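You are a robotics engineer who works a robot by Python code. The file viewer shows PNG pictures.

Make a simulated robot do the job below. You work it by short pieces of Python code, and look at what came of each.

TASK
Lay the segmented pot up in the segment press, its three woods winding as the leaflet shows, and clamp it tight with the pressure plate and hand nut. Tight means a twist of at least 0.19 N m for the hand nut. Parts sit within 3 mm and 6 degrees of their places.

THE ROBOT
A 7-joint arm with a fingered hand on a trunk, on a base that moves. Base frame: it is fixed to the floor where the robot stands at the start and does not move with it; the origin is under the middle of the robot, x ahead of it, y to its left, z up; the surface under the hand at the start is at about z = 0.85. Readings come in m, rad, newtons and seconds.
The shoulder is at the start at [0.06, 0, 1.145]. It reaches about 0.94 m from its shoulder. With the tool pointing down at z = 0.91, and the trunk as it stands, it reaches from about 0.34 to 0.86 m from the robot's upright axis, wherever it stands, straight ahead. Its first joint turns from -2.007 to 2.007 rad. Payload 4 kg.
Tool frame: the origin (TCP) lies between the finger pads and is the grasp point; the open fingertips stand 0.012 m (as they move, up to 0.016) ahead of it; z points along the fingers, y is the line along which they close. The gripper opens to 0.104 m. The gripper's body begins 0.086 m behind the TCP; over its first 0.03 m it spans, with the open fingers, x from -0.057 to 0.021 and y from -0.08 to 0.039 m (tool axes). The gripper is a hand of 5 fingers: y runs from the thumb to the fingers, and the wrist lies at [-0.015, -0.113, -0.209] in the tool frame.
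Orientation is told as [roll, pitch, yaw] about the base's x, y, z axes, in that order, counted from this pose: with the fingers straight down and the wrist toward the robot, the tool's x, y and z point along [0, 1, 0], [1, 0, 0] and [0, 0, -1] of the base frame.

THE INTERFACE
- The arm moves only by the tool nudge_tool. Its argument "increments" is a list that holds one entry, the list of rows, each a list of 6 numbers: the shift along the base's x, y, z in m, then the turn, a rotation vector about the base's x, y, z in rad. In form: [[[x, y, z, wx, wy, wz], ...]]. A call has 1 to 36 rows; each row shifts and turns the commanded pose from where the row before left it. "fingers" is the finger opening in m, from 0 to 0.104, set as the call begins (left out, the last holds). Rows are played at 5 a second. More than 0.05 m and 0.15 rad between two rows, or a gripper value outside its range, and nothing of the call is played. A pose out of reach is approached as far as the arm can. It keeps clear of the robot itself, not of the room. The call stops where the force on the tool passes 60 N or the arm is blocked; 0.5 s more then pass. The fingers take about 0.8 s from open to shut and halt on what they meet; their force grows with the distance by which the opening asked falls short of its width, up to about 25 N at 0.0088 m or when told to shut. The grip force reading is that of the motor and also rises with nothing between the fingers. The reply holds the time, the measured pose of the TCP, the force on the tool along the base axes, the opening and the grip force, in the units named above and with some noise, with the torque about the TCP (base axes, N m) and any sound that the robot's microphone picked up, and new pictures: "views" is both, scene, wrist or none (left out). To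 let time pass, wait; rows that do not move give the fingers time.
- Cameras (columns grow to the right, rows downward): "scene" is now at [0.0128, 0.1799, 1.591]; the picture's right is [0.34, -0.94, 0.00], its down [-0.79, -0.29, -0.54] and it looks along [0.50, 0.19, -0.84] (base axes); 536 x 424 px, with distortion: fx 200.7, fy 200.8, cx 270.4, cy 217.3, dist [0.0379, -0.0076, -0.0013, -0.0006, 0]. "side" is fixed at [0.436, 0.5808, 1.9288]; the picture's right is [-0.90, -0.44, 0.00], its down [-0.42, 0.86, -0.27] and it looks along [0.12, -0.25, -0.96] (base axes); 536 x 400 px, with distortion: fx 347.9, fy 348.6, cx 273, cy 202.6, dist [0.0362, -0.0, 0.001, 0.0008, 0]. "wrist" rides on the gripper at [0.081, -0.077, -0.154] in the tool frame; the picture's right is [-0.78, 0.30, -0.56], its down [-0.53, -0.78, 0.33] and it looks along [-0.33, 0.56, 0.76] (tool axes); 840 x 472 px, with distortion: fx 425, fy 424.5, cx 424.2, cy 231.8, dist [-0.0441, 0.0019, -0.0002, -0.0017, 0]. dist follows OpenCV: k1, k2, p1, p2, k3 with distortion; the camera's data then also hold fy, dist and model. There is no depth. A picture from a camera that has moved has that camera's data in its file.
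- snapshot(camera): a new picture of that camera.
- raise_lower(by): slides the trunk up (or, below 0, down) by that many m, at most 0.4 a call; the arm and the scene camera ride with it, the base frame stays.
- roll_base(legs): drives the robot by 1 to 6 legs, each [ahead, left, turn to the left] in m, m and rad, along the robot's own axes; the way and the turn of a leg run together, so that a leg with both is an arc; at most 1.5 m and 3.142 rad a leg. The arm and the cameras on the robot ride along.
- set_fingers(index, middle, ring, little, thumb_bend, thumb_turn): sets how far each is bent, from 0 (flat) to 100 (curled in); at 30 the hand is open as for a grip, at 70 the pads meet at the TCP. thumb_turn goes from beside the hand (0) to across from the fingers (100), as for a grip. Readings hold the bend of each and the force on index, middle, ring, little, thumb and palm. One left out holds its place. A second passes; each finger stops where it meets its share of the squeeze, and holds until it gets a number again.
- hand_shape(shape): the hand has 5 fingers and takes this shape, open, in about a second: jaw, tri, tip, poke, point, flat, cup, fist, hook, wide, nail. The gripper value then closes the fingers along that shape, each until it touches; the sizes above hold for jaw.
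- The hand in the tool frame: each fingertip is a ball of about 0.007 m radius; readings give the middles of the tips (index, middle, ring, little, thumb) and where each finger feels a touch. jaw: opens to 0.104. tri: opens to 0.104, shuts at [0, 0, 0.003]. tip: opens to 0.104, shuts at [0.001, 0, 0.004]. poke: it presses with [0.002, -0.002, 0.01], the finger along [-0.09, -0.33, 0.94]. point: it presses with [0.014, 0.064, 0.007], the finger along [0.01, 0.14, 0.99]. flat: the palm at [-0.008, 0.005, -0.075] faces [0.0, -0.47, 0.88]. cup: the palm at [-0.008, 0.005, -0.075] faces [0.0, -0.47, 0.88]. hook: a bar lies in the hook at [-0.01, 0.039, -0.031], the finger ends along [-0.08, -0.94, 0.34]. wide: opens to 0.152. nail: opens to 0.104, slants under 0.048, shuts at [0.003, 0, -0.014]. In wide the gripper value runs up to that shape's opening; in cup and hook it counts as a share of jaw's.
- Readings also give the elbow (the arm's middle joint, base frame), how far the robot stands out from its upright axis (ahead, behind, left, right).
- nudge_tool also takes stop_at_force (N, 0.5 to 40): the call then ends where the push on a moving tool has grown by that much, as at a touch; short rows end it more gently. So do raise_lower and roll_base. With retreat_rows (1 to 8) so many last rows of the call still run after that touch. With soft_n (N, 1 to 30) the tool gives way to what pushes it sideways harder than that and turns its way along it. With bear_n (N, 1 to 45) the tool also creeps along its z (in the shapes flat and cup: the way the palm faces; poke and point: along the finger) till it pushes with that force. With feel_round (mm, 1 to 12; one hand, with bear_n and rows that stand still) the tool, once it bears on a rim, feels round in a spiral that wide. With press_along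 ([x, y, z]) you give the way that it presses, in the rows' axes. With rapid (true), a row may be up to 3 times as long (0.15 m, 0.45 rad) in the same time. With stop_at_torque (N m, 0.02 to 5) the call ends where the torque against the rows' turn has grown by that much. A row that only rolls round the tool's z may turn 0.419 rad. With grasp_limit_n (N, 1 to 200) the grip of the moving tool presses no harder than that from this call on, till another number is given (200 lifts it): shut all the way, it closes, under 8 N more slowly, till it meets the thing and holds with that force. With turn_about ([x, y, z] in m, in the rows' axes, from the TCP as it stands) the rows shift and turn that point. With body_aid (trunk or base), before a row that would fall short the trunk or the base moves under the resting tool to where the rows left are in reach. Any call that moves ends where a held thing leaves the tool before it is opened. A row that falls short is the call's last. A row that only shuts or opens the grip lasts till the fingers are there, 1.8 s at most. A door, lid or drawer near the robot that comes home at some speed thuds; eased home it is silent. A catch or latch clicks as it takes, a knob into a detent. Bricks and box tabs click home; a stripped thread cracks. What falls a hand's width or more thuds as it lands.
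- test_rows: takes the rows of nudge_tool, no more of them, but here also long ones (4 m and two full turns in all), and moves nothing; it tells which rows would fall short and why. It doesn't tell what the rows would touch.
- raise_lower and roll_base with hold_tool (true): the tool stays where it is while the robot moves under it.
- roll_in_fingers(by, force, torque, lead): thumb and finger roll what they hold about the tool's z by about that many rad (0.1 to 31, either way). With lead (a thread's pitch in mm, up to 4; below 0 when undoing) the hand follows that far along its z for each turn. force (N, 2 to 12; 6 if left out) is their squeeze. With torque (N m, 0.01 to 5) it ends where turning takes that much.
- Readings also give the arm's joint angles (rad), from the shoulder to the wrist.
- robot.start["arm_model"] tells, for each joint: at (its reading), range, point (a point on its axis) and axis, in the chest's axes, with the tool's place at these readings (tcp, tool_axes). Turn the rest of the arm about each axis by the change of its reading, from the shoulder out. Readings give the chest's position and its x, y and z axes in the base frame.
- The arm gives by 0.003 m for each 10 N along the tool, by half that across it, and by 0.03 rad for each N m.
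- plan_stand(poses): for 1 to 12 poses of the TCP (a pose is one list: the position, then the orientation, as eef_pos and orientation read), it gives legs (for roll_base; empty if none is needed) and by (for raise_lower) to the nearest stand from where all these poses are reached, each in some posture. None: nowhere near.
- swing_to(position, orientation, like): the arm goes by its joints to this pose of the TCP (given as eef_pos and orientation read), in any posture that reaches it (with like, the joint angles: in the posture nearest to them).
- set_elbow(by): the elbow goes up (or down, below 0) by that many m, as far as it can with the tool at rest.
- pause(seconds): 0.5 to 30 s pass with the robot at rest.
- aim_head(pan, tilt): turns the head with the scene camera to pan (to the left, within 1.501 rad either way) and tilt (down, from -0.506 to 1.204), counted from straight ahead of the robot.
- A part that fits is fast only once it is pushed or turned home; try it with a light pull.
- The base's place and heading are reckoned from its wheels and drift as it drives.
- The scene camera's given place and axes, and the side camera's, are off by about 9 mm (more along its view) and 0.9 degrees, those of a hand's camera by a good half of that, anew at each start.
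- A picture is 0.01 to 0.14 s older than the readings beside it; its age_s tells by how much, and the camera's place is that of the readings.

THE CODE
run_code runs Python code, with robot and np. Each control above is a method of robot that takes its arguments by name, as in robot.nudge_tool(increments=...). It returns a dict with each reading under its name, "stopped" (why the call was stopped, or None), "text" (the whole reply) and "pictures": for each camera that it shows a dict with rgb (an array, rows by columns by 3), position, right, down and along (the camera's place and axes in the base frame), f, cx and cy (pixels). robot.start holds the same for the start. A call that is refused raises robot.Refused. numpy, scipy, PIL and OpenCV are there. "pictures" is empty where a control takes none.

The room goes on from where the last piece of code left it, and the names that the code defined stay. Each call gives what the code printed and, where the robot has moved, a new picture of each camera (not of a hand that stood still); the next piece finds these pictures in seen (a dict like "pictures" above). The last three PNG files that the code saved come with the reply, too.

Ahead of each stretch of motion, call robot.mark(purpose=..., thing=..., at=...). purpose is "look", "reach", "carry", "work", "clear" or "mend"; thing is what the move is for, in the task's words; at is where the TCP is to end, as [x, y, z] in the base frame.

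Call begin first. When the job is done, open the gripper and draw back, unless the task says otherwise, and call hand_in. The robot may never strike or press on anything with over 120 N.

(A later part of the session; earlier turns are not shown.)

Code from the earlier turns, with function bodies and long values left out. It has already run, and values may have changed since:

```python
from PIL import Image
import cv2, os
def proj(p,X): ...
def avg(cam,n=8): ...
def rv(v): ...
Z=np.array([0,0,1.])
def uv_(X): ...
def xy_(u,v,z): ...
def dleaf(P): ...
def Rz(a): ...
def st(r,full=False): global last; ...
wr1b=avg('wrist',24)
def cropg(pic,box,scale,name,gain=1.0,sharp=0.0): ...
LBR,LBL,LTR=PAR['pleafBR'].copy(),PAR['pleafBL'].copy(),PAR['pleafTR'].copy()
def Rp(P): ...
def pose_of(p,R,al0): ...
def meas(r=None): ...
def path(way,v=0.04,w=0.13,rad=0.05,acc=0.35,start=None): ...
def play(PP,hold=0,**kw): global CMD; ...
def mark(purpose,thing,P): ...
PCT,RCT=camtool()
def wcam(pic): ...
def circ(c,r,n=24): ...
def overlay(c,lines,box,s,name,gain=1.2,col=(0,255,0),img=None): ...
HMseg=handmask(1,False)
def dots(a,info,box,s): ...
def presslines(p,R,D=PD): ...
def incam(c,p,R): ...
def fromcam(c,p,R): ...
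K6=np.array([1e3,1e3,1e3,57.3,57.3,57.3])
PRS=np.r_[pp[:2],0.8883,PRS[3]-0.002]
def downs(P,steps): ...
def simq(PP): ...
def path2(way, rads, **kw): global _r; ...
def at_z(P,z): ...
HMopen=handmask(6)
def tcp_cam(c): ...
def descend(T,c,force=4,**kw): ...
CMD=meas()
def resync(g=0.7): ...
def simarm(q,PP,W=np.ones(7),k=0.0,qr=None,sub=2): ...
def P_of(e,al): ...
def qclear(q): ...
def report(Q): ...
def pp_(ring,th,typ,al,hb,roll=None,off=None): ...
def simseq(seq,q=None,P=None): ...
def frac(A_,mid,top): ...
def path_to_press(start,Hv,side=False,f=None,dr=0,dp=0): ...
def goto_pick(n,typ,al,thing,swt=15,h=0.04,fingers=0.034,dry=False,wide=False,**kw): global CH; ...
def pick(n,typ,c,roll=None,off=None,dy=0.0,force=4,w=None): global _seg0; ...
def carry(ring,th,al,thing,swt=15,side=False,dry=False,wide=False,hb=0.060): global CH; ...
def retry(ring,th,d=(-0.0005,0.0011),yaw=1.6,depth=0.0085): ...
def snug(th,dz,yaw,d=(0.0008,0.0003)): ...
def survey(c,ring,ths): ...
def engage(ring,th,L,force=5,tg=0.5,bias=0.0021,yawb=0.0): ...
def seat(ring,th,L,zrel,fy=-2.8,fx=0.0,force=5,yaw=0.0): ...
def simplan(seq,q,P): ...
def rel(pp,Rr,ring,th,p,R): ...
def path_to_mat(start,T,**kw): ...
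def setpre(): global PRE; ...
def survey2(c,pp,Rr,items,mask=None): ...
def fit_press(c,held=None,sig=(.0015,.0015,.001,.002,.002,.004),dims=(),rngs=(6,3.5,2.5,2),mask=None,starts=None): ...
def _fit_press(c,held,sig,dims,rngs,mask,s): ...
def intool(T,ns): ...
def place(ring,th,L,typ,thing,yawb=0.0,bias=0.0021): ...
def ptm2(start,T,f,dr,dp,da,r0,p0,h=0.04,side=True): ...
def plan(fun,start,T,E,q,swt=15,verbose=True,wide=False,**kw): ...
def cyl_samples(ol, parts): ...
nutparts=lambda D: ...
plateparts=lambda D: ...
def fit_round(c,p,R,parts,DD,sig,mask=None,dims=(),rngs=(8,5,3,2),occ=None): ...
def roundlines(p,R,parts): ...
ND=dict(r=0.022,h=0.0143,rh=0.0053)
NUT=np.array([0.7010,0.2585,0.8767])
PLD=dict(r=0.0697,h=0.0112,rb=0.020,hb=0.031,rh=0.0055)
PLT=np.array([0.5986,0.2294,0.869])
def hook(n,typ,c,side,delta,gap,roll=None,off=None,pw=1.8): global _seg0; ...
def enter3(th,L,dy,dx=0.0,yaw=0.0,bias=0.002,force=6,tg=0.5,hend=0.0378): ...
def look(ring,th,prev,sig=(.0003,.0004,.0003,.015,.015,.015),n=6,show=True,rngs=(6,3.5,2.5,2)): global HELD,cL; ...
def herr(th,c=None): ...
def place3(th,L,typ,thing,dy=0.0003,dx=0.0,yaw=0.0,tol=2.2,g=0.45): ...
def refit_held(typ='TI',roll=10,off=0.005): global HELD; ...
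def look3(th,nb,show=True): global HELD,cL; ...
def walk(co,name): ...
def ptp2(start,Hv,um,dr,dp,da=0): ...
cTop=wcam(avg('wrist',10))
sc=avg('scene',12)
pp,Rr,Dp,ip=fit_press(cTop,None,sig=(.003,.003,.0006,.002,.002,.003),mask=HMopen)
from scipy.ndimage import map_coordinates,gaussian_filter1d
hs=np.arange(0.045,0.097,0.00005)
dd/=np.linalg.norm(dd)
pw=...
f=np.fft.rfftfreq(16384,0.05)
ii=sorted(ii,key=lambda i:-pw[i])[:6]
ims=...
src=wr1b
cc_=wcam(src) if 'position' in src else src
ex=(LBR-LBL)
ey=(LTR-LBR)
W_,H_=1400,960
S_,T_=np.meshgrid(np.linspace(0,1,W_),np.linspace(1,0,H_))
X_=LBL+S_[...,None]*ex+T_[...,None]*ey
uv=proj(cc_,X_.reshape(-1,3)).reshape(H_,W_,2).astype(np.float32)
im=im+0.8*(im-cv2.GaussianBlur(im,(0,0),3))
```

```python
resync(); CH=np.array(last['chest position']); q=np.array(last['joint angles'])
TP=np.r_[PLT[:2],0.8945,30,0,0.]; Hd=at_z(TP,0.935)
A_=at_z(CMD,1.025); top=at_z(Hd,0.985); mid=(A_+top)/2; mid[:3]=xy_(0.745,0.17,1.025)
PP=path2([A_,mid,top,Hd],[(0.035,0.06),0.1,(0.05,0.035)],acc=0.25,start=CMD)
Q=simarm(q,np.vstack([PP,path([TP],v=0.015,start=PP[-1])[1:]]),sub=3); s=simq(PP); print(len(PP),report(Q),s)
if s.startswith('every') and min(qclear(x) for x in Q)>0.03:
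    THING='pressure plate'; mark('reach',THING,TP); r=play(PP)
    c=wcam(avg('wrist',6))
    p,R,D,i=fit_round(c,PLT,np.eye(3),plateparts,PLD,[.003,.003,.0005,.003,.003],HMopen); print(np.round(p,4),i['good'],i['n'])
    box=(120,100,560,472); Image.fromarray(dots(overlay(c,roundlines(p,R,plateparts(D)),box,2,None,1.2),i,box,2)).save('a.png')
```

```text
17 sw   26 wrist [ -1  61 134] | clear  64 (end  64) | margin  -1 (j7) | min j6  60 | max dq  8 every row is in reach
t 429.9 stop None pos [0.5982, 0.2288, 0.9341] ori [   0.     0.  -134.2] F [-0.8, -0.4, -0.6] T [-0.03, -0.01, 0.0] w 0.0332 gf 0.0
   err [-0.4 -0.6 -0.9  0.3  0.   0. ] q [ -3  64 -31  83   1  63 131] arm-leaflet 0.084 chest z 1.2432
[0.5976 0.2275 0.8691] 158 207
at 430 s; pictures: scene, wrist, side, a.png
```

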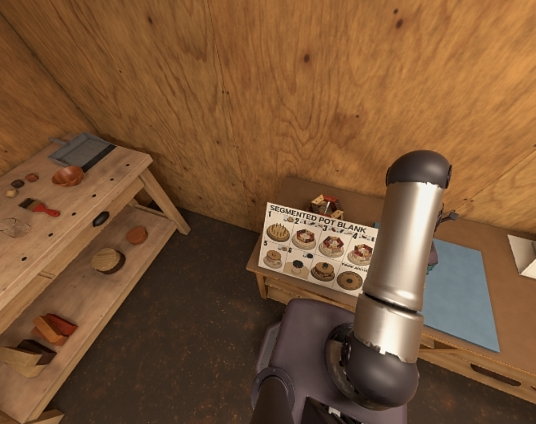

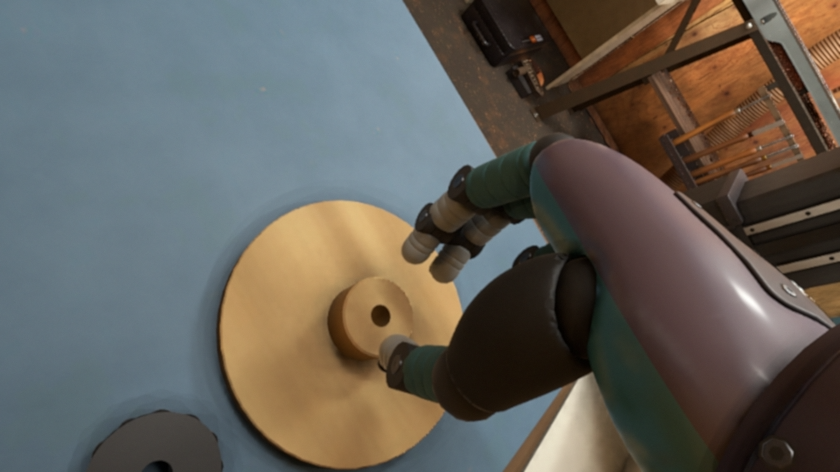

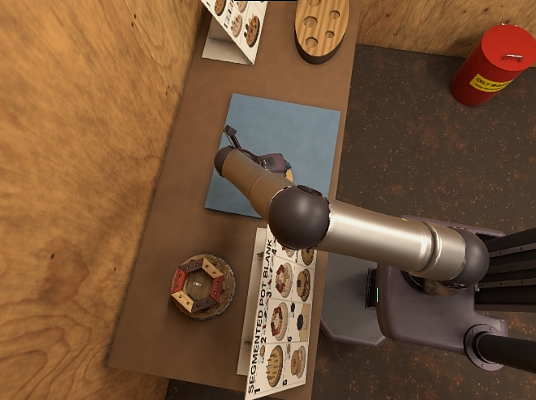

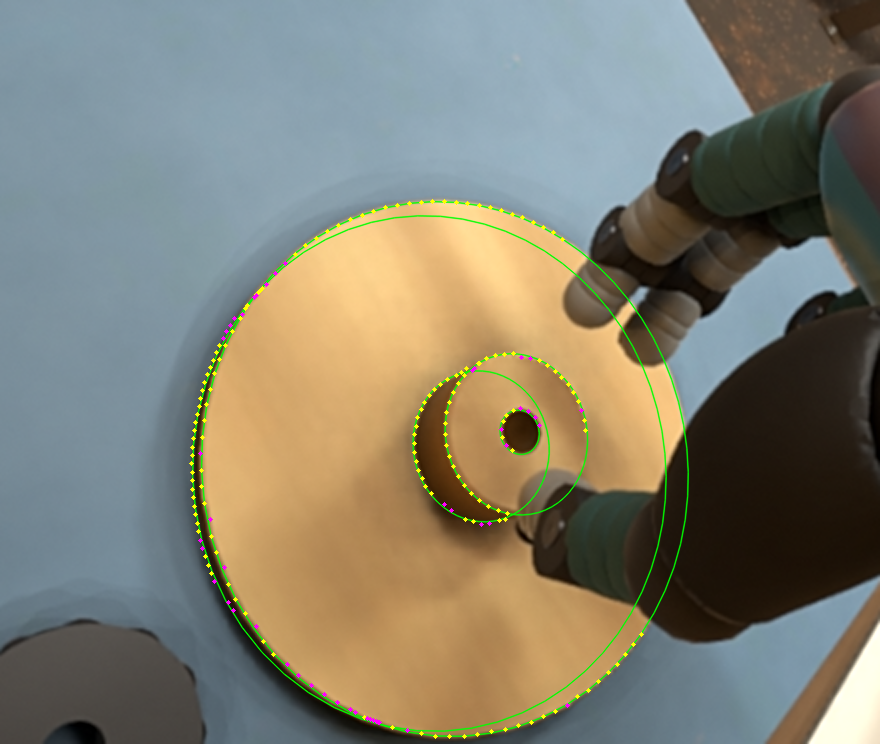

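```python
PLT=p.copy(); TP=np.r_[PLT[:2],0.8945,CMD[3],0,0.]
r=descend(TP,c,4,fingers=0.054)
if not r['stopped']:
    c=wcam(avg('wrist',4)); HMw=cv2.dilate(HMopen,np.ones((41,41),np.uint8))
    p,R,D,i=fit_round(c,PLT,np.eye(3),plateparts,PLD,[.003,.003,.0005,.003,.003],HMw); m_=tcp_cam(c); d=np.r_[p[:2],p[2]+0.0255]-m_[:3]; print(np.round(d*1e3,1),i['good'],i['n'])
    if np.linalg.norm(d)<0.004:
        d=np.where(np.abs(d)>0.001,d*0.8,0)
        r=play(np.array([CMD,CMD+np.r_[d,0,0,0]]),hold=3,fingers=0.0,grasp_limit_n=16); print(r['finger forces'],r['touch'])
        c=wcam(avg('wrist',6)); p,R,D,i=fit_round(c,p,np.eye(3),plateparts,PLD,[.003,.003,.001,.01,.01],HMw); HP=incam(c,p,R); print(i['good'],i['n'],np.round((PCT+RCT@HP[0])*1e3,1),np.round(RCT@HP[1][:,2],3))
        box=(160,60,620,472); Image.fromarray(dots(overlay(c,roundlines(p,R,plateparts(D)),box,2,None,1.2),i,box,2)).save('a.png')
```

```text
t 432.8 stop None pos [0.5977, 0.2293, 0.894] ori [   0.1    0.  -134.4] F [-0.2, -0.6, -0.5] T [0.01, 0.02, 0.01] w 0.0531 gf 0.1
   err [-0.4 -0.6  0.   0.1 -0.1  0. ] q [ -2  70 -30  80   2  60 132] arm-leaflet 0.062 chest z 1.2432
    [0.0, 0.0, 0.0, 0.0, 0.1, 0.1]
[-1.5  0.2  0.7] 74 125
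t 434.2 stop None pos [0.599, 0.2305, 0.8926] ori [   0.1    0.  -134.4] F [0.3, -0.2, 0.6] T [-0.05, 0.01, 0.02] w 0.0346 gf 11.4
   err [ 2.1  0.6 -1.4  0.1 -0.1  0. ] q [ -2  70 -30  80   2  60 132] arm-leaflet 0.061 chest z 1.2431
[5.9, 5.8, 0.0, 0.0, 11.6, 0.1] [[0.0084, 0.0187, 0.0045], [-0.0069, 0.0187, 0.0035], None, None, [0.0008, -0.0198, 0.0014]]
90 124 [ 0.4  0.8 24.6] [-0.    -0.005 -1.   ]
at 434 s; pictures: scene, wrist, side, a.png
```

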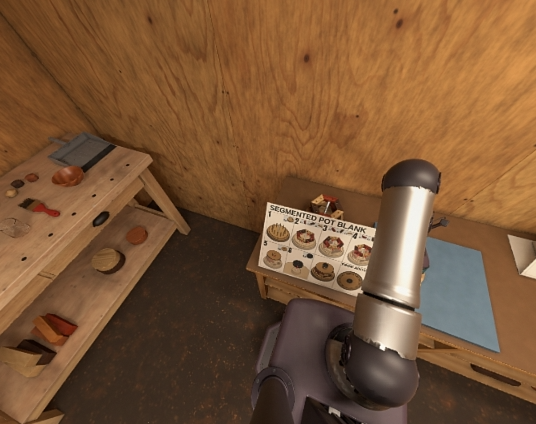

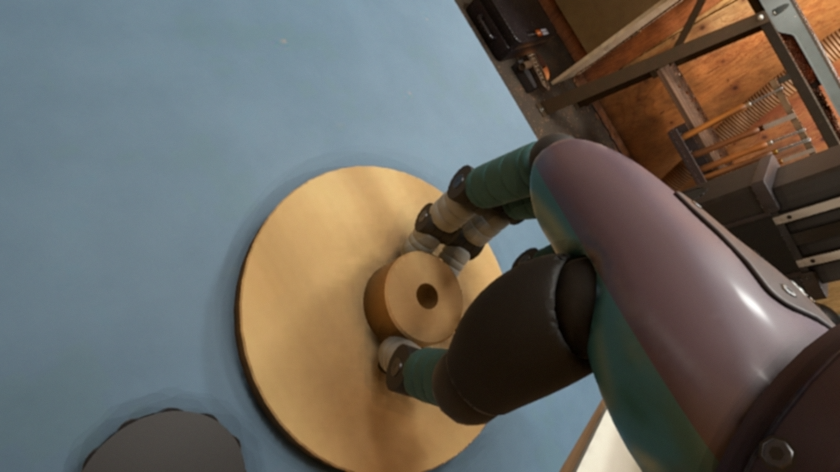

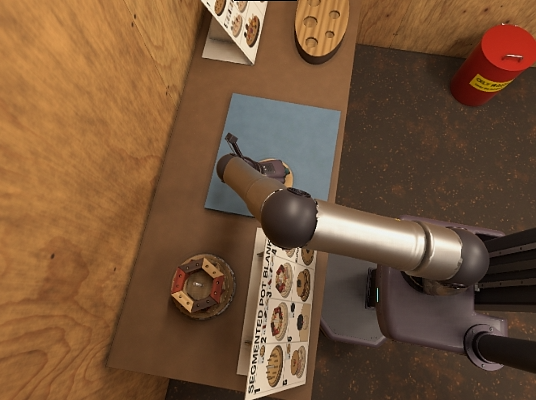

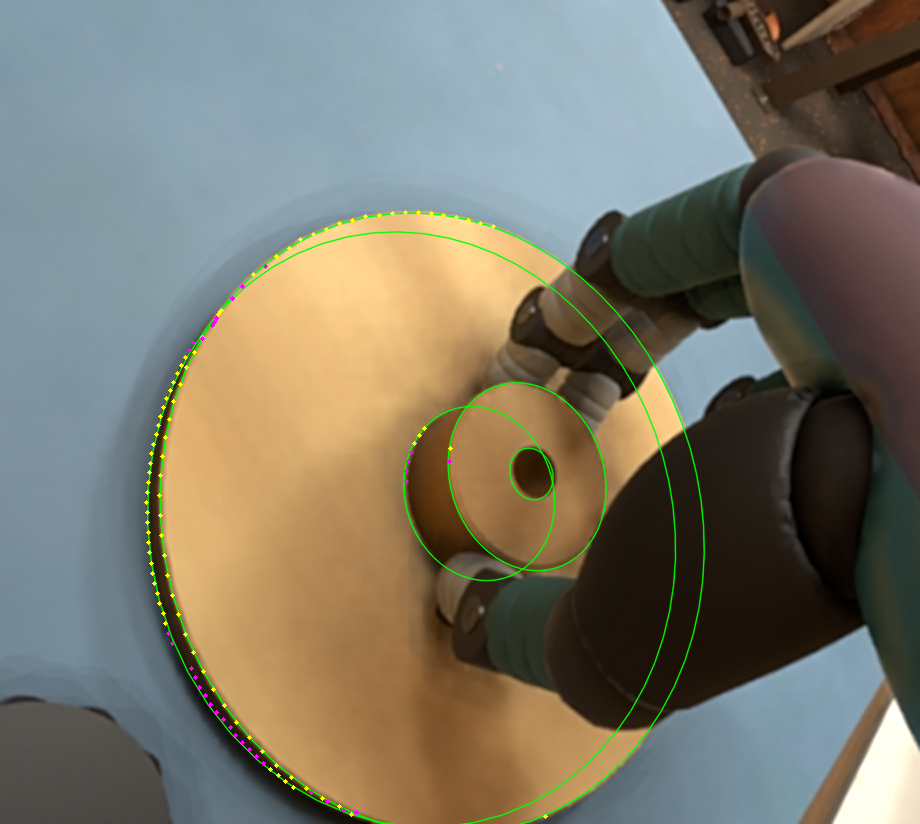

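```python
p,R,D,i=fit_round(c,p,np.eye(3),plateparts,PLD,[.003,.003,.001,.01,.01],HMopen); HP=incam(c,p,R); pt=PCT+RCT@HP[0]; print(i['good'],i['n'],np.round(pt*1e3,1))
resync(); CH=np.array(last['chest position']); q=np.array(last['joint angles'])
Hv=np.r_[0,0,0,70,0,0.]; Hv[:3]=PRS[:3]+Z*(0.0985+0.0075)-Rp(Hv)@pt; E=at_z(Hv,Hv[2]-0.051)
A_=at_z(CMD,0.965); top=at_z(Hv,1.036); mid=(A_+top)/2; mid[:3]=xy_(0.775,0.13,1.03); mid[3]=50
PP=path2([A_,mid,top,Hv],[(0.04,0.05),0.09,(0.03,0.012)],acc=0.25,start=CMD)
Q=simarm(q,np.vstack([PP,path([E],v=0.015,start=PP[-1])[1:]]),sub=3); s=simq(PP); print(len(PP),report(Q),s)
rim=min(dleaf(circ(P[:3]-Z*0.02,0.07)).min() for P in PP); print('rim-leaflet',rim)
for P in PP: print(np.round(uv_(P[:3]),3),round(P[3]))
```

```text
125 167 [ 0.4  0.6 23.9]
17 sw   20 wrist [ -6  82 133] | clear  62 (end 124) | margin  28 (j6) | min j6  60 | max dq  5 every row is in reach
rim-leaflet 0.1197812254054281
[0.638 0.062 0.893] 30
[0.638 0.062 0.903] 30
[0.638 0.062 0.923] 30
[0.643 0.064 0.952] 31
[0.668 0.077 0.979] 34
[0.701 0.093 0.995] 39
[0.732 0.113 1.01 ] 44
[0.756 0.141 1.022] 49
[0.771 0.177 1.029] 53
[0.776 0.216 1.032] 56
[0.776 0.256 1.033] 59
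[0.776 0.296 1.033] 61
[0.777 0.335 1.034] 64
[0.777 0.375 1.035] 67
[0.777 0.405 1.035] 69
[0.777 0.423 1.029] 70
[0.777 0.423 1.019] 70
at 434 s; pictures: scene, wrist, side
```

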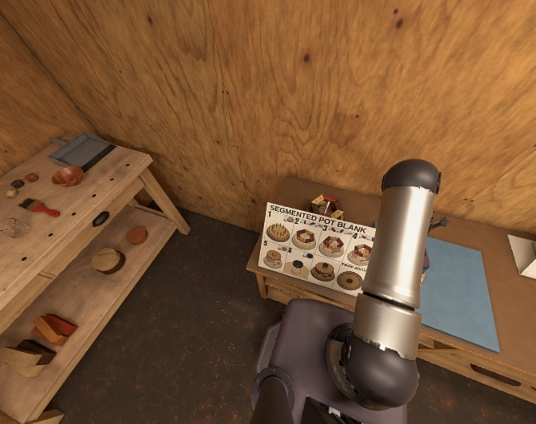

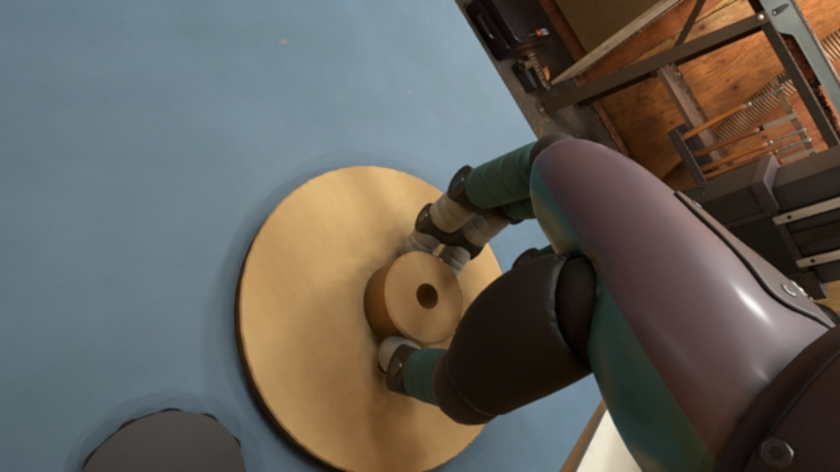

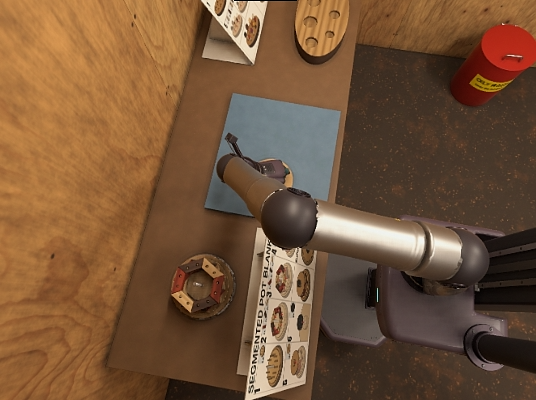

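```python
mark('carry',THING,E); r=play(PP); print(r['finger forces'])
def lookR(parts,DD,mask,box=(100,120,560,472),sig=(.001,.001,.001,.03,.03)):
    global HP,cL
    c=cL=wcam(avg('wrist',8)); p,R=fromcam(c,*HP); p,R,D,i=fit_round(c,p,R,parts,DD,sig,mask,rngs=(6,4,2.5,2)); HP=incam(c,p,R)
    mk=mask.copy()
    for kind,r_,z0,z1,m in parts(DD):
        if kind=='cyl': cv2.fillConvexPoly(mk,cv2.convexHull(np.round(proj(c,p+np.vstack([circ([0,0,z0],r_+0.001),circ([0,0,z1],r_+0.001)])@R.T)).astype(np.int32)),1)
    for sz in (0.0003,0.0015,0.0006):
        pp,Rr,Dp,ip=fit_press(c,None,sig=(.002,.002,sz,.002,.002,.003),mask=mk); d=p-(pp+Rr@Z*0.0985)
        print('press',np.round(ip['x']*K6,2),ip['good'],ip['n'],'off',np.round(d*1e3,2),'tilt',np.round(np.degrees(np.cross(Z,R[:,2]))[:2],2))
    print('held',i['good'],i['n'],np.round((PCT+RCT@HP[0])*1e3,1))
    a_=overlay(c,presslines(pp,Rr,Dp)+roundlines(p,R,parts(D)),box,3,None,1.4); Image.fromarray(dots(dots(a_,ip,box,3),i,box,3)).save('a.png')
    return pp,Rr,p,R,d
LP=lookR(plateparts,PLD,HMopen)
```

```text
t 438.4 stop None pos [0.6341, 0.6193, 1.0189] ori [ -0.2   0.1 -94.4] F [0.2, -0.3, -2.0] T [-0.04, -0.04, 0.01] w 0.0316 gf 16.1
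   err [-2.   4.1  0.2  0.1  0.2  0.1] q [-34  65 -22  56  -8  86 132] arm-leaflet 0.16 chest z 1.245
[7.5, 6.6, 0.0, 0.0, 13.6, 0.0]
press [-0.52  1.16  0.04 -0.01  0.03 -0.03] 139 189 off [0.05 2.23 7.63] tilt [0.76 1.06]
press [-0.41  1.22  1.02 -0.01  0.04  0.  ] 139 190 off [-0.06  2.17  6.65] tilt [0.76 1.06]
press [-0.5   1.17  0.16 -0.01  0.03 -0.02] 141 189 off [0.04 2.22 7.51] tilt [0.76 1.06]
held 129 170 [ 0.4  0.1 24. ]
at 438 s; pictures: scene, wrist, side, a.png
```

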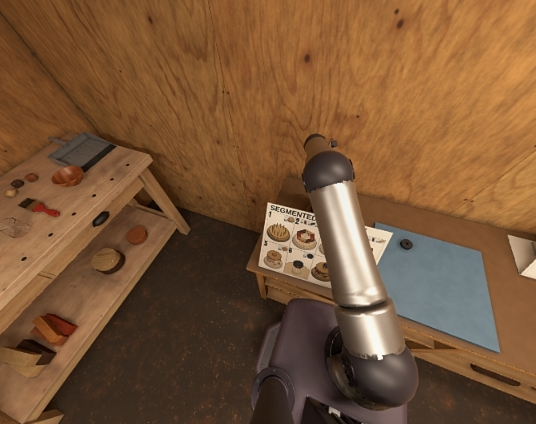

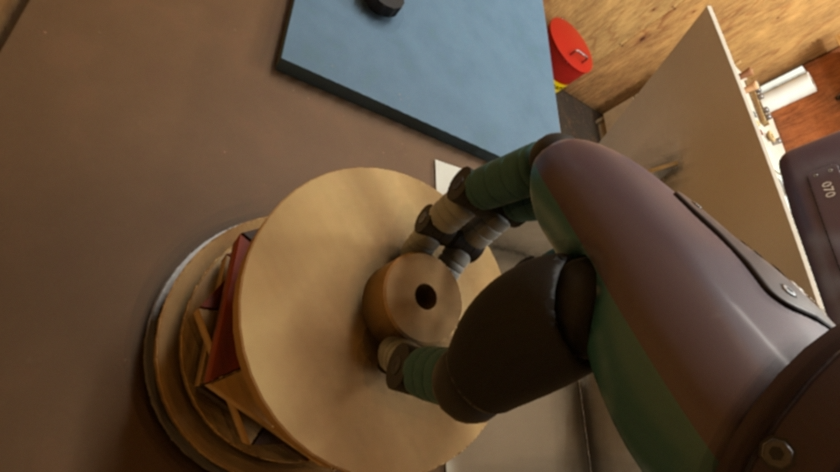

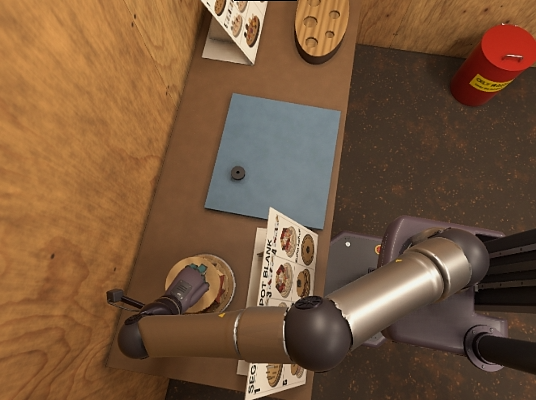

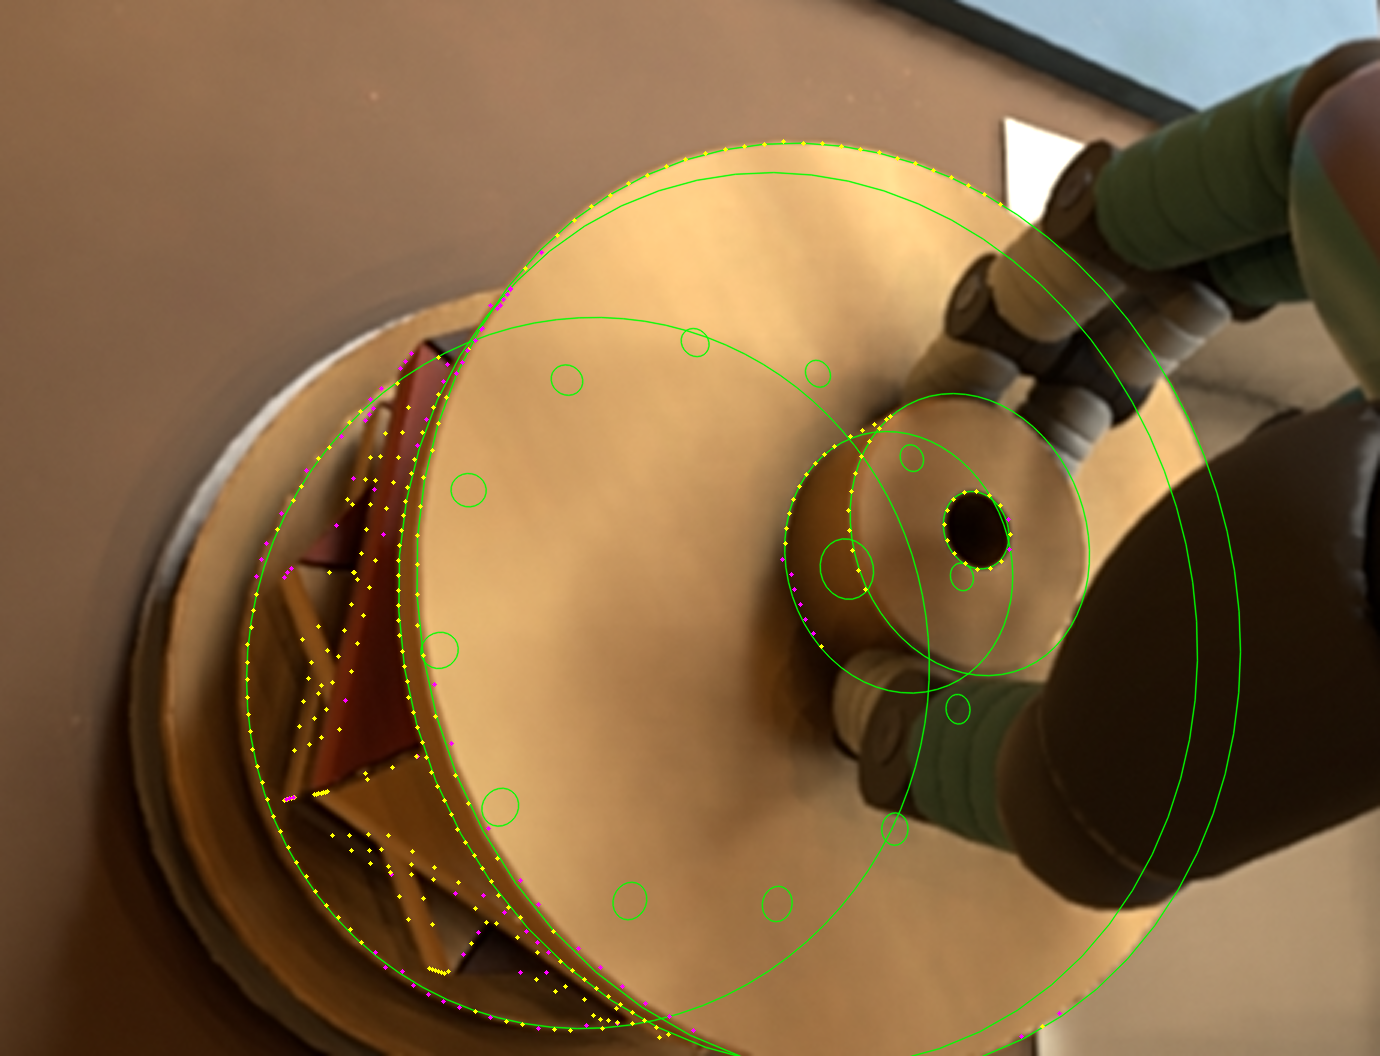

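```python
def stepR(LP,h,g=0.45,tg=0.6):
    pp,Rr,p,R,d=LP; e=(tcp_cam(cL)[:3]+meas()[:3])/2-CMD[:3]; e[2]=0; print('  play',np.round(e*1e3,1))
    w=np.cross(R[:,2],Z)*tg; dR=rv(w); m_=tcp_cam(cL)[:3]; newp=p-d+Z*h+dR@(m_-p)
    T1=pose_of(CMD[:3]+newp-m_+g*e,dR@Rp(CMD),CMD[3]); print('  corr',np.round((T1-CMD)*[1e3,1e3,1e3,1,1,1],1)); return T1
T1=stepR(LP,0.003); r=play(np.array([CMD,CMD+(T1-CMD)*0.6,T1]),stop_at_force=5)
LP=lookR(plateparts,PLD,HMopen)
```

```text
play [-1.2  3.5  0. ]
  corr [-0.8 -0.5 -4.5  0.  -0.7 -0.4]
t 439.3 stop None pos [0.6339, 0.6158, 1.014] ori [  0.6  -0.2 -94.4] F [-0.1, -0.9, -0.7] T [0.01, -0.02, 0.03] w 0.0316 gf 16.2
   err [-1.4  1.1 -0.1  0.1  0.   0.2] q [-34  65 -22  57  -8  85 133] arm-leaflet 0.156 chest z 1.245
press [-0.24 -0.61  0.01 -0.05  0.03 -0.01] 132 182 off [-0.02  0.57  2.69] tilt [0.21 0.14]
press [-0.18 -0.59  0.38 -0.04  0.03 -0.01] 133 183 off [-0.08  0.56  2.32] tilt [0.21 0.14]
press [-0.23 -0.62  0.06 -0.05  0.03 -0.01] 135 183 off [-0.03  0.57  2.65] tilt [0.21 0.14]
held 130 164 [ 0.4  0.1 24. ]
at 439 s; pictures: scene, wrist, side, a.png
```

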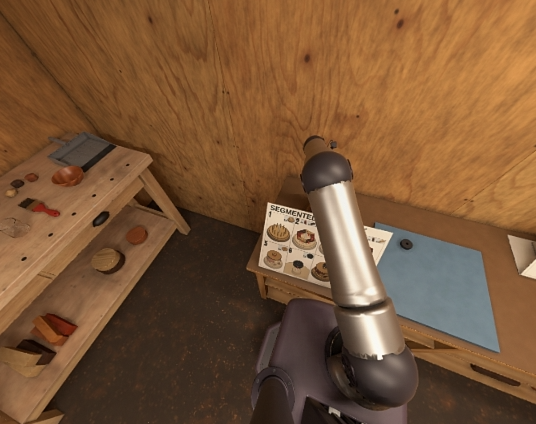

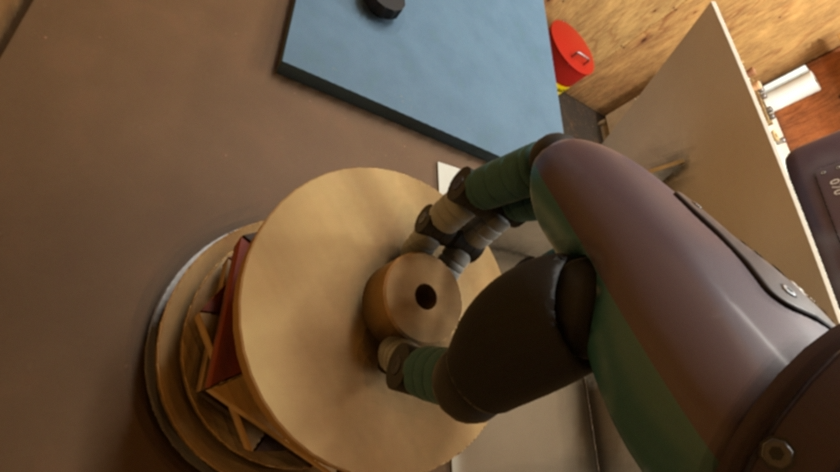

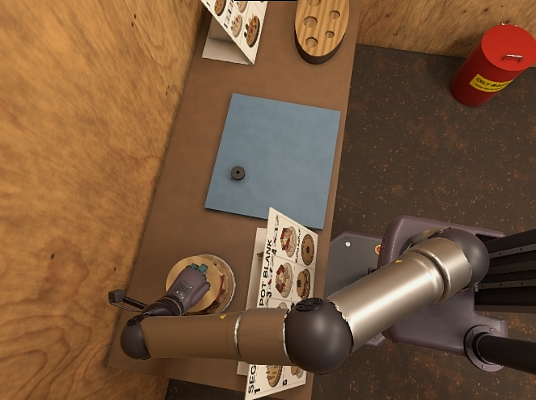

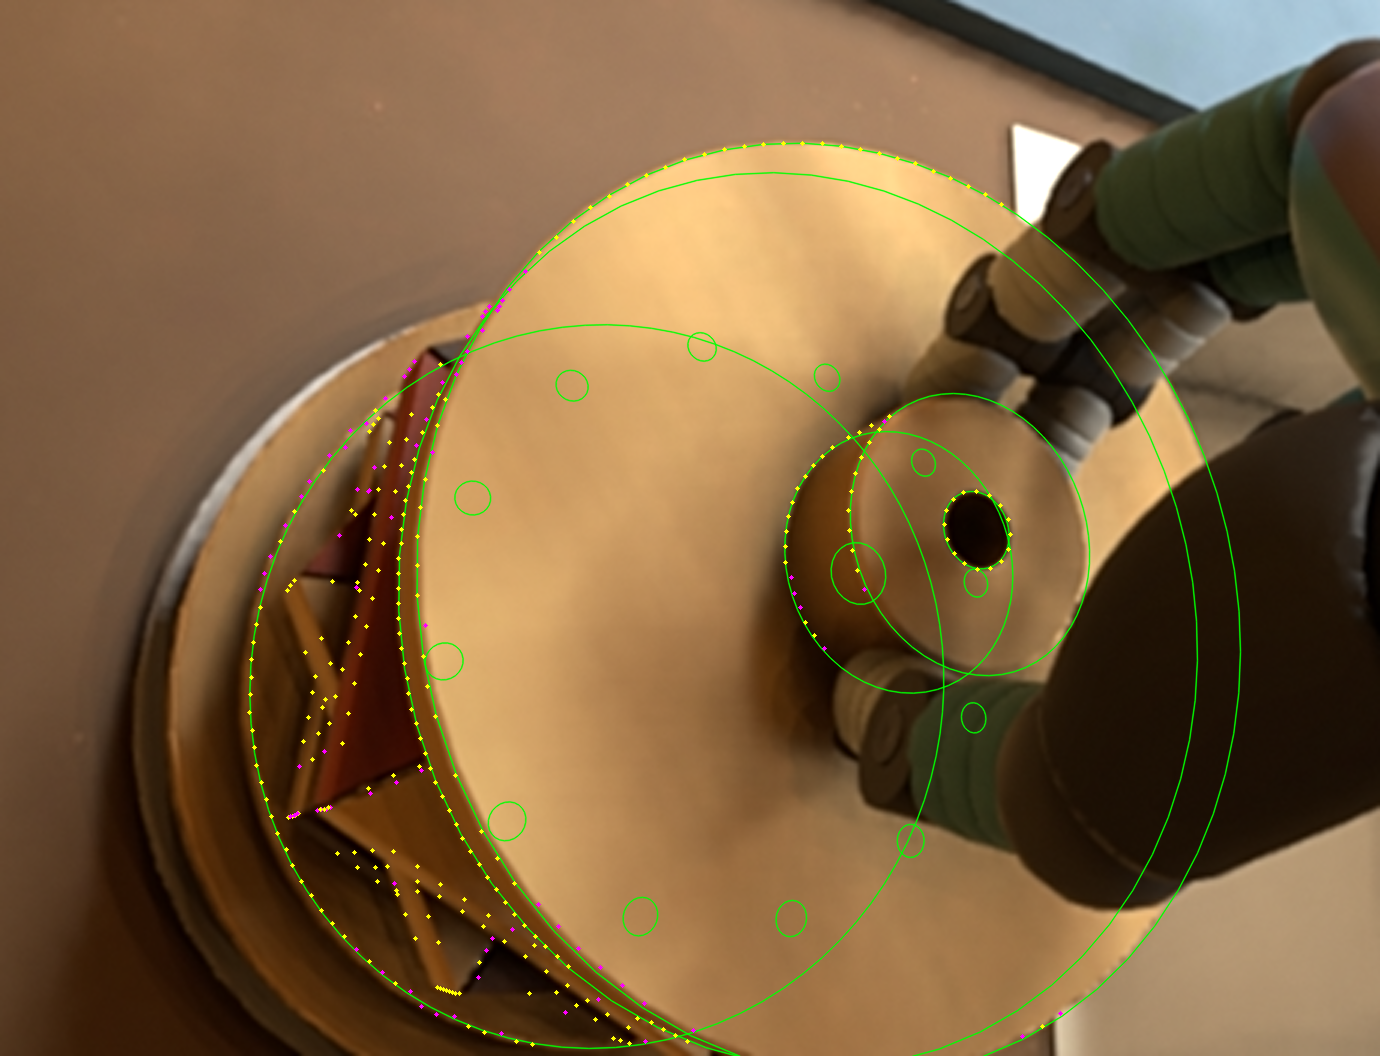

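```python
T1=stepR(LP,0.0015,g=0.3,tg=0)
r=play(np.array([CMD]+downs(T1,[0.0013]*5+[0.002,0.003,0.004]+[0.0048]*5+[0.003,0.002,0.0015,0.0012,0.001])),stop_at_force=6.5,hold=1); print(r['finger forces'])
LP=lookR(plateparts,PLD,HMopen)
```

```text
play [-0.5  0.6  0. ]
  corr [-0.1 -0.4 -1.1 -0.  -0.   0. ]
t 443.8 stop stopped in row 20: the force on the tool changed by as much as was asked; the commanded pose now lies on the row's line, as far along as the tool got pos [0.6339, 0.6147, 0.9697] ori [  0.6  -0.2 -94.4] F [0.0, 0.1, 1.5] T [-0.01, 0.02, 0.04] w 0.0312 gf 16.3
t: 443.8
   err [-1.2  0.4  4.9  0.1  0.   0.2] q [-34  70 -22  56  -7  81 134] arm-leaflet 0.126 chest z 1.245
[7.6, 7.3, 0.0, 0.0, 15.1, 0.1]
press [-0.72 -0.15  0.02 -0.04  0.02  0.02] 86 130 off [ -0.44  -0.38 -41.25] tilt [0.04 0.42]
press [-0.88  0.1   0.61 -0.03  0.05  0.04] 86 128 off [ -0.31  -0.63 -41.85] tilt [0.04 0.42]
press [-0.92  0.03  0.16 -0.02  0.04  0.02] 87 129 off [ -0.27  -0.55 -41.39] tilt [0.04 0.42]
held 135 166 [ 0.5 -0.1 23.9]
at 444 s; pictures: scene, wrist, side, a.png
```

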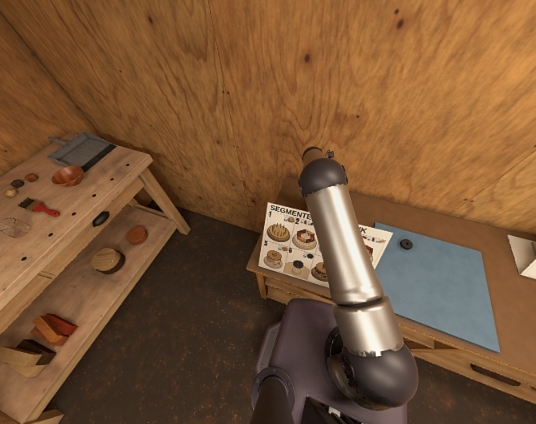

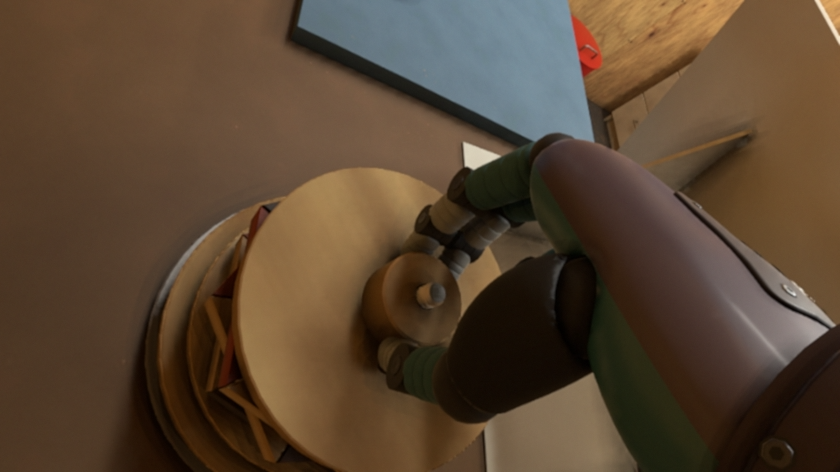

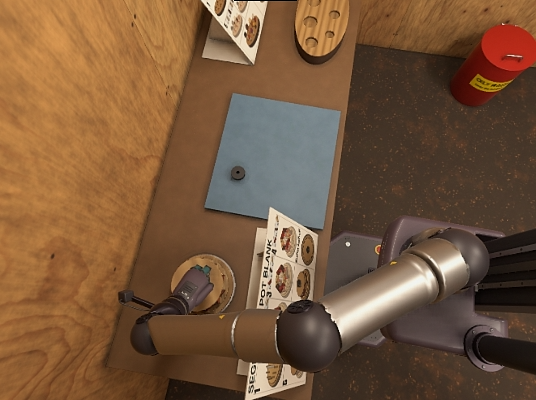

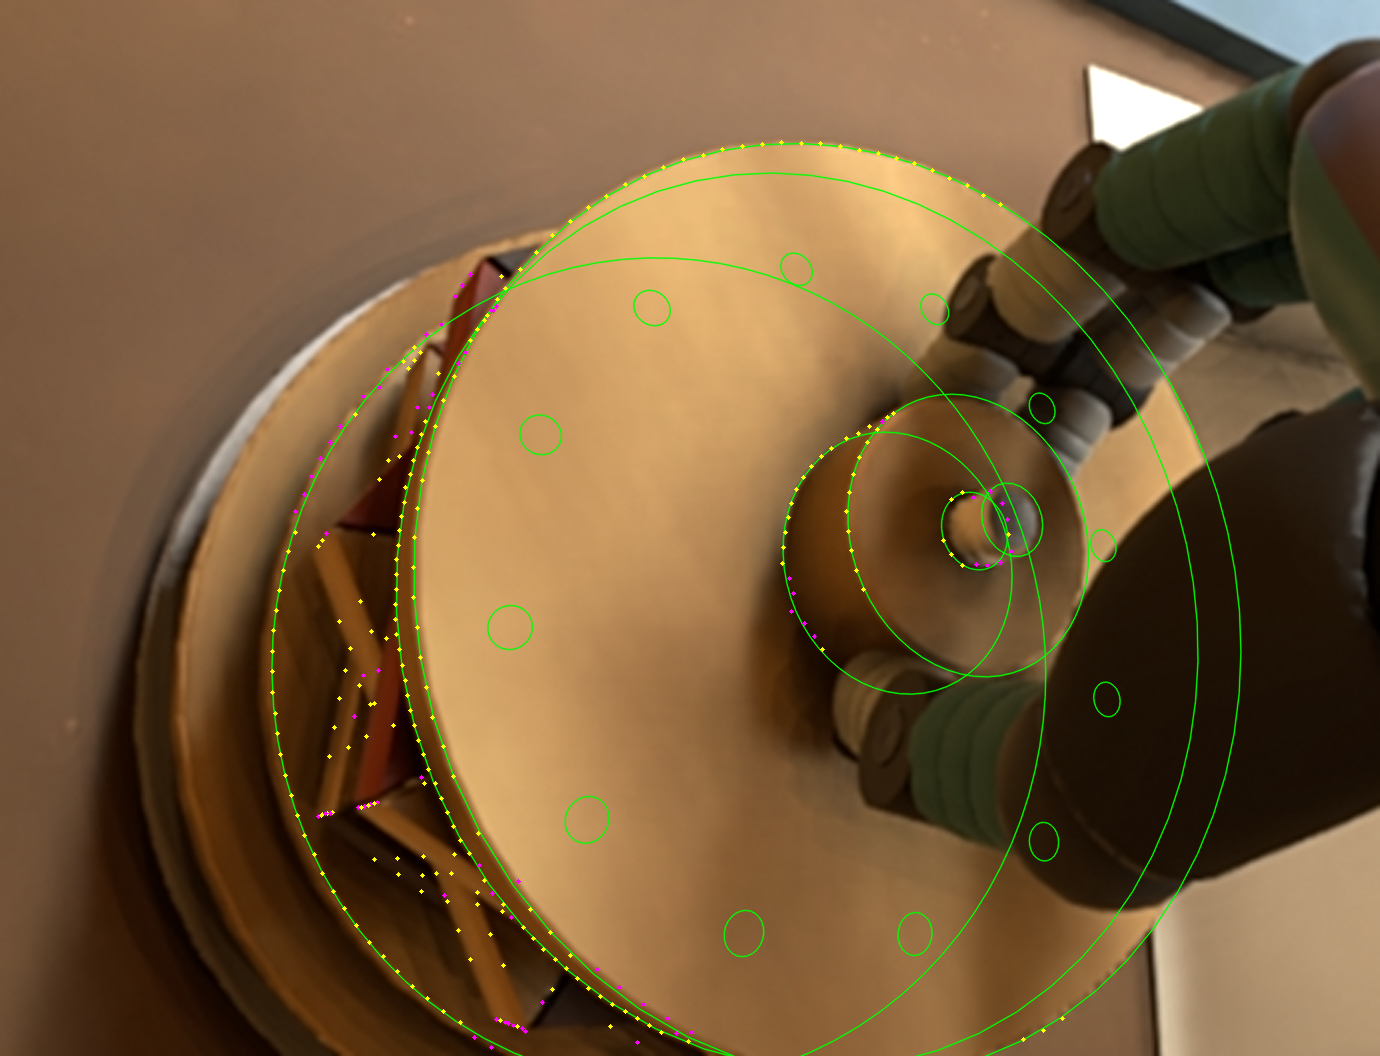

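```python
cPlate=cL; PLZ=LP[2].copy(); RODTOP=LP[0]+LP[1]@Z*0.0985; print(PLZ,RODTOP)
CMD[:3]=(CMD[:3]+tcp_cam(cL)[:3])/2; CH=np.array(last['chest position']); q=np.array(last['joint angles'])
TN=np.r_[NUT[:2],0.888,90,0,0.]; Hd=at_z(TN,0.925)
A_=at_z(CMD,1.025); top=at_z(Hd,0.99); mid=(A_+top)/2; mid[:3]=xy_(0.775,0.22,1.025)
PP=path2([A_,mid,top,Hd],[(0.02,0.05),0.08,(0.05,0.04)],acc=0.25,start=CMD)
Q=simarm(q,np.vstack([PP,path([TN],v=0.015,start=PP[-1])[1:]]),sub=3); s=simq(PP); print(len(PP),report(Q),s)
if s.startswith('every') and min(qclear(x) for x in Q)>0.03:
    mark('clear',THING,at_z(CMD,1.01)); r=play(np.array([CMD,CMD]),hold=1,fingers=0.057); print(r['finger forces'])
    c=wcam(avg('wrist',6)); p,R,D,i=fit_round(c,LP[2],LP[3],plateparts,PLD,[.001,.001,.002,.02,.02],HMw); print('plate',np.round((p-RODTOP)*1e3,1),np.round(np.degrees(np.cross(Z,R[:,2])),2))
    THING='hand nut'; mark('reach',THING,TN); r=play(PP)
    c=wcam(avg('wrist',6))
    p,R,D,i=fit_round(c,NUT,np.eye(3),nutparts,ND,[.003,.003,.0005,.003,.003],HMw); print(np.round(p,4),i['good'],i['n'])
    box=(280,200,520,420); Image.fromarray(dots(overlay(c,roundlines(p,R,nutparts(D)),box,4,None,1.8),i,box,4)).save('a.png')
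```

```text
[0.6353 0.614  0.9461] [0.6356 0.6146 0.9875]
16 sw   27 wrist [-22  30 105] | clear  50 (end  50) | margin  31 (j6) | min j6  30 | max dq  5 every row is in reach
t 445.6 stop None pos [0.6343, 0.6145, 0.9695] ori [  0.6  -0.2 -94.4] F [-0.8, 0.2, 0.4] T [0.0, -0.02, -0.01] w 0.0572 gf 0.1
   err [ 0.1  0.1 -0.3 -0.   0.   0. ] q [-34  70 -22  56  -7  81 134] arm-leaflet 0.126 chest z 1.245
[0.1, 0.0, 0.0, 0.0, 0.1, 0.0]
plate [ -0.2  -0.6 -41.5] [-0.16  0.5   0.  ]
t 449.8 stop None pos [0.6993, 0.2581, 0.9227] ori [  0.2   0.3 -74.5] F [0.3, -0.1, 0.6] T [0.0, 0.01, 0.0] w 0.0572 gf 0.0
   err [-1.7 -0.4 -2.3  0.  -0.2  0.3] q [ -6  64 -28  85 -22  32 103] arm-leaflet 0.067 chest z 1.2443
[0.7017 0.258  0.8767] 32 43
at 450 s; pictures: scene, wrist, side, a.png
```

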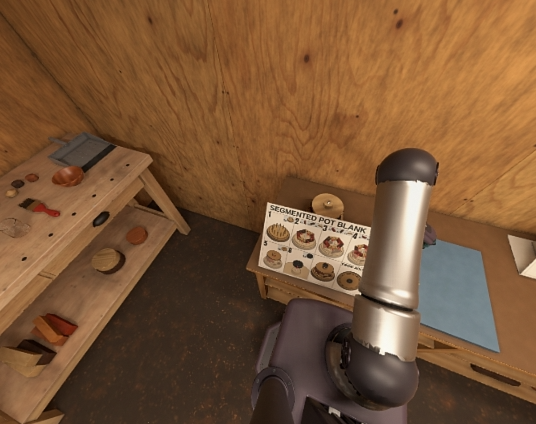

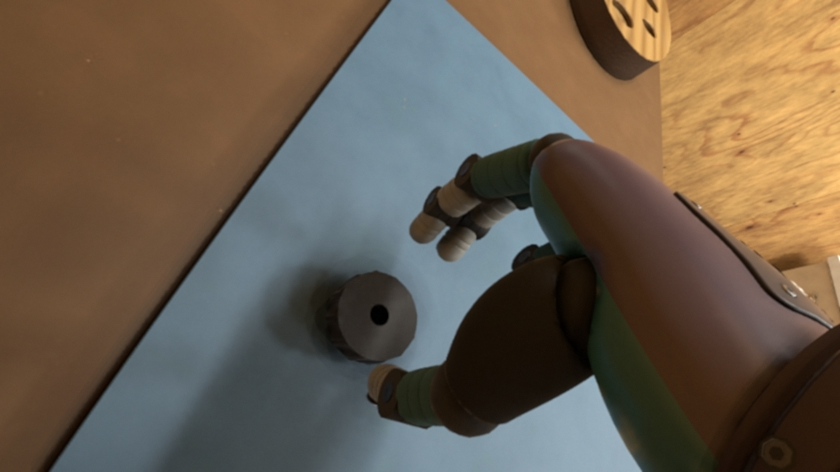

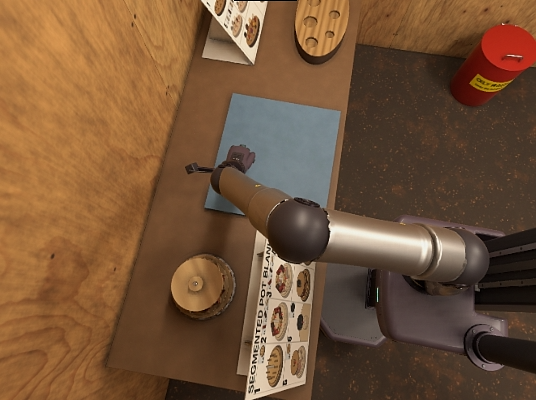

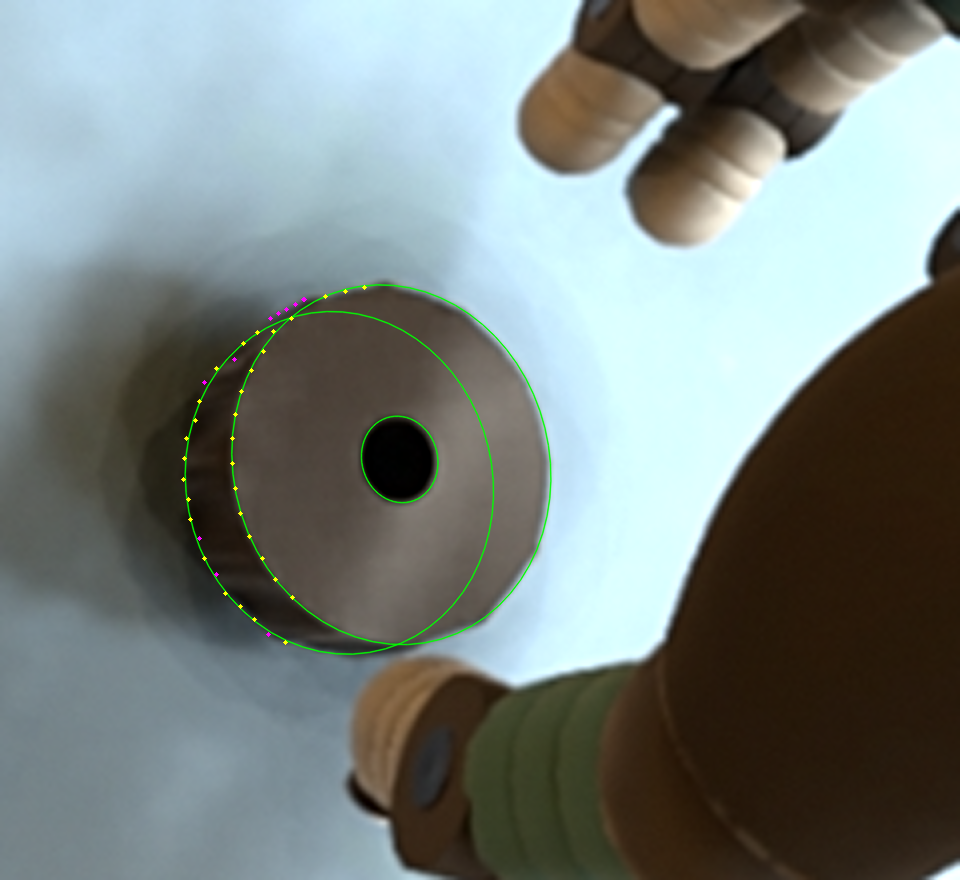

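```python
p,R,D,i=fit_round(c,NUT,np.eye(3),nutparts,ND,[.003,.003,.0005,.003,.003],HMopen); print(np.round(p,4),i['good'],i['n']); NUT=p.copy()
e=tcp_cam(c)[:3]-CMD[:3]; TN=np.r_[NUT[:2],0.8876,CMD[3],0,0.]; TN[:3]+=e*0.45
r=descend(TN,c,4)
if not r['stopped']:
    c=wcam(avg('wrist',4)); p,R,D,i=fit_round(c,NUT,np.eye(3),nutparts,ND,[.003,.003,.0005,.003,.003],HMseg*0); m_=tcp_cam(c); d=np.r_[p[:2],p[2]+0.0109]-m_[:3]; print(np.round(d*1e3,1),i['good'],i['n'])
    if np.linalg.norm(d)<0.004:
        d=np.where(np.abs(d)>0.001,d*0.7,0)
        r=play(np.array([CMD,CMD+np.r_[d,0,0,0]]),hold=3,fingers=0.0,grasp_limit_n=14); print(r['finger forces'],r['touch'])
        c=wcam(avg('wrist',6)); p,R,D,i=fit_round(c,p,np.eye(3),nutparts,ND,[.003,.003,.001,.01,.01],HMopen); HP=incam(c,p,R); print(i['good'],i['n'],np.round((PCT+RCT@HP[0])*1e3,1),np.round(RCT@HP[1][:,2],3))
    box=(300,190,540,420); Image.fromarray(dots(overlay(c,roundlines(p,R,nutparts(D)),box,4,None,1.8),i,box,4)).save('a.png')
```

```text
[0.7017 0.258  0.8765] 62 74
t 452.2 stop None pos [0.7013, 0.2578, 0.8892] ori [  0.2   0.3 -74.5] F [0.6, 0.4, -0.2] T [0.03, -0.05, -0.01] w 0.0572 gf 0.1
   err [-0.3 -0.9  0.7  0.  -0.2  0.3] q [ -6  69 -28  82 -21  30 105] arm-leaflet 0.052 chest z 1.2443
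    [0.0, 0.0, 0.1, 0.1, 0.1, 0.1]
[-0.5 -0.4 -0.3] 72 97
t 454.1 stop None pos [0.7013, 0.2577, 0.8897] ori [  0.2   0.2 -74.5] F [0.2, -0.5, 0.0] T [0.0, 0.0, -0.02] w 0.036 gf 14.0
   err [-0.3 -1.   1.2  0.  -0.2  0.2] q [ -6  69 -29  82 -21  30 105] arm-leaflet 0.052 chest z 1.2443
[5.8, 7.0, 0.1, 0.1, 13.3, 0.0] [[0.0073, 0.0198, 0.0035], [-0.0084, 0.0214, 0.0043], None, None, [0.0001, -0.0227, 0.0039]]
35 46 [-1.1 -0.4 12. ] [ 0.003 -0.002 -1.   ]
at 454 s; pictures: scene, wrist, side, a.png
```

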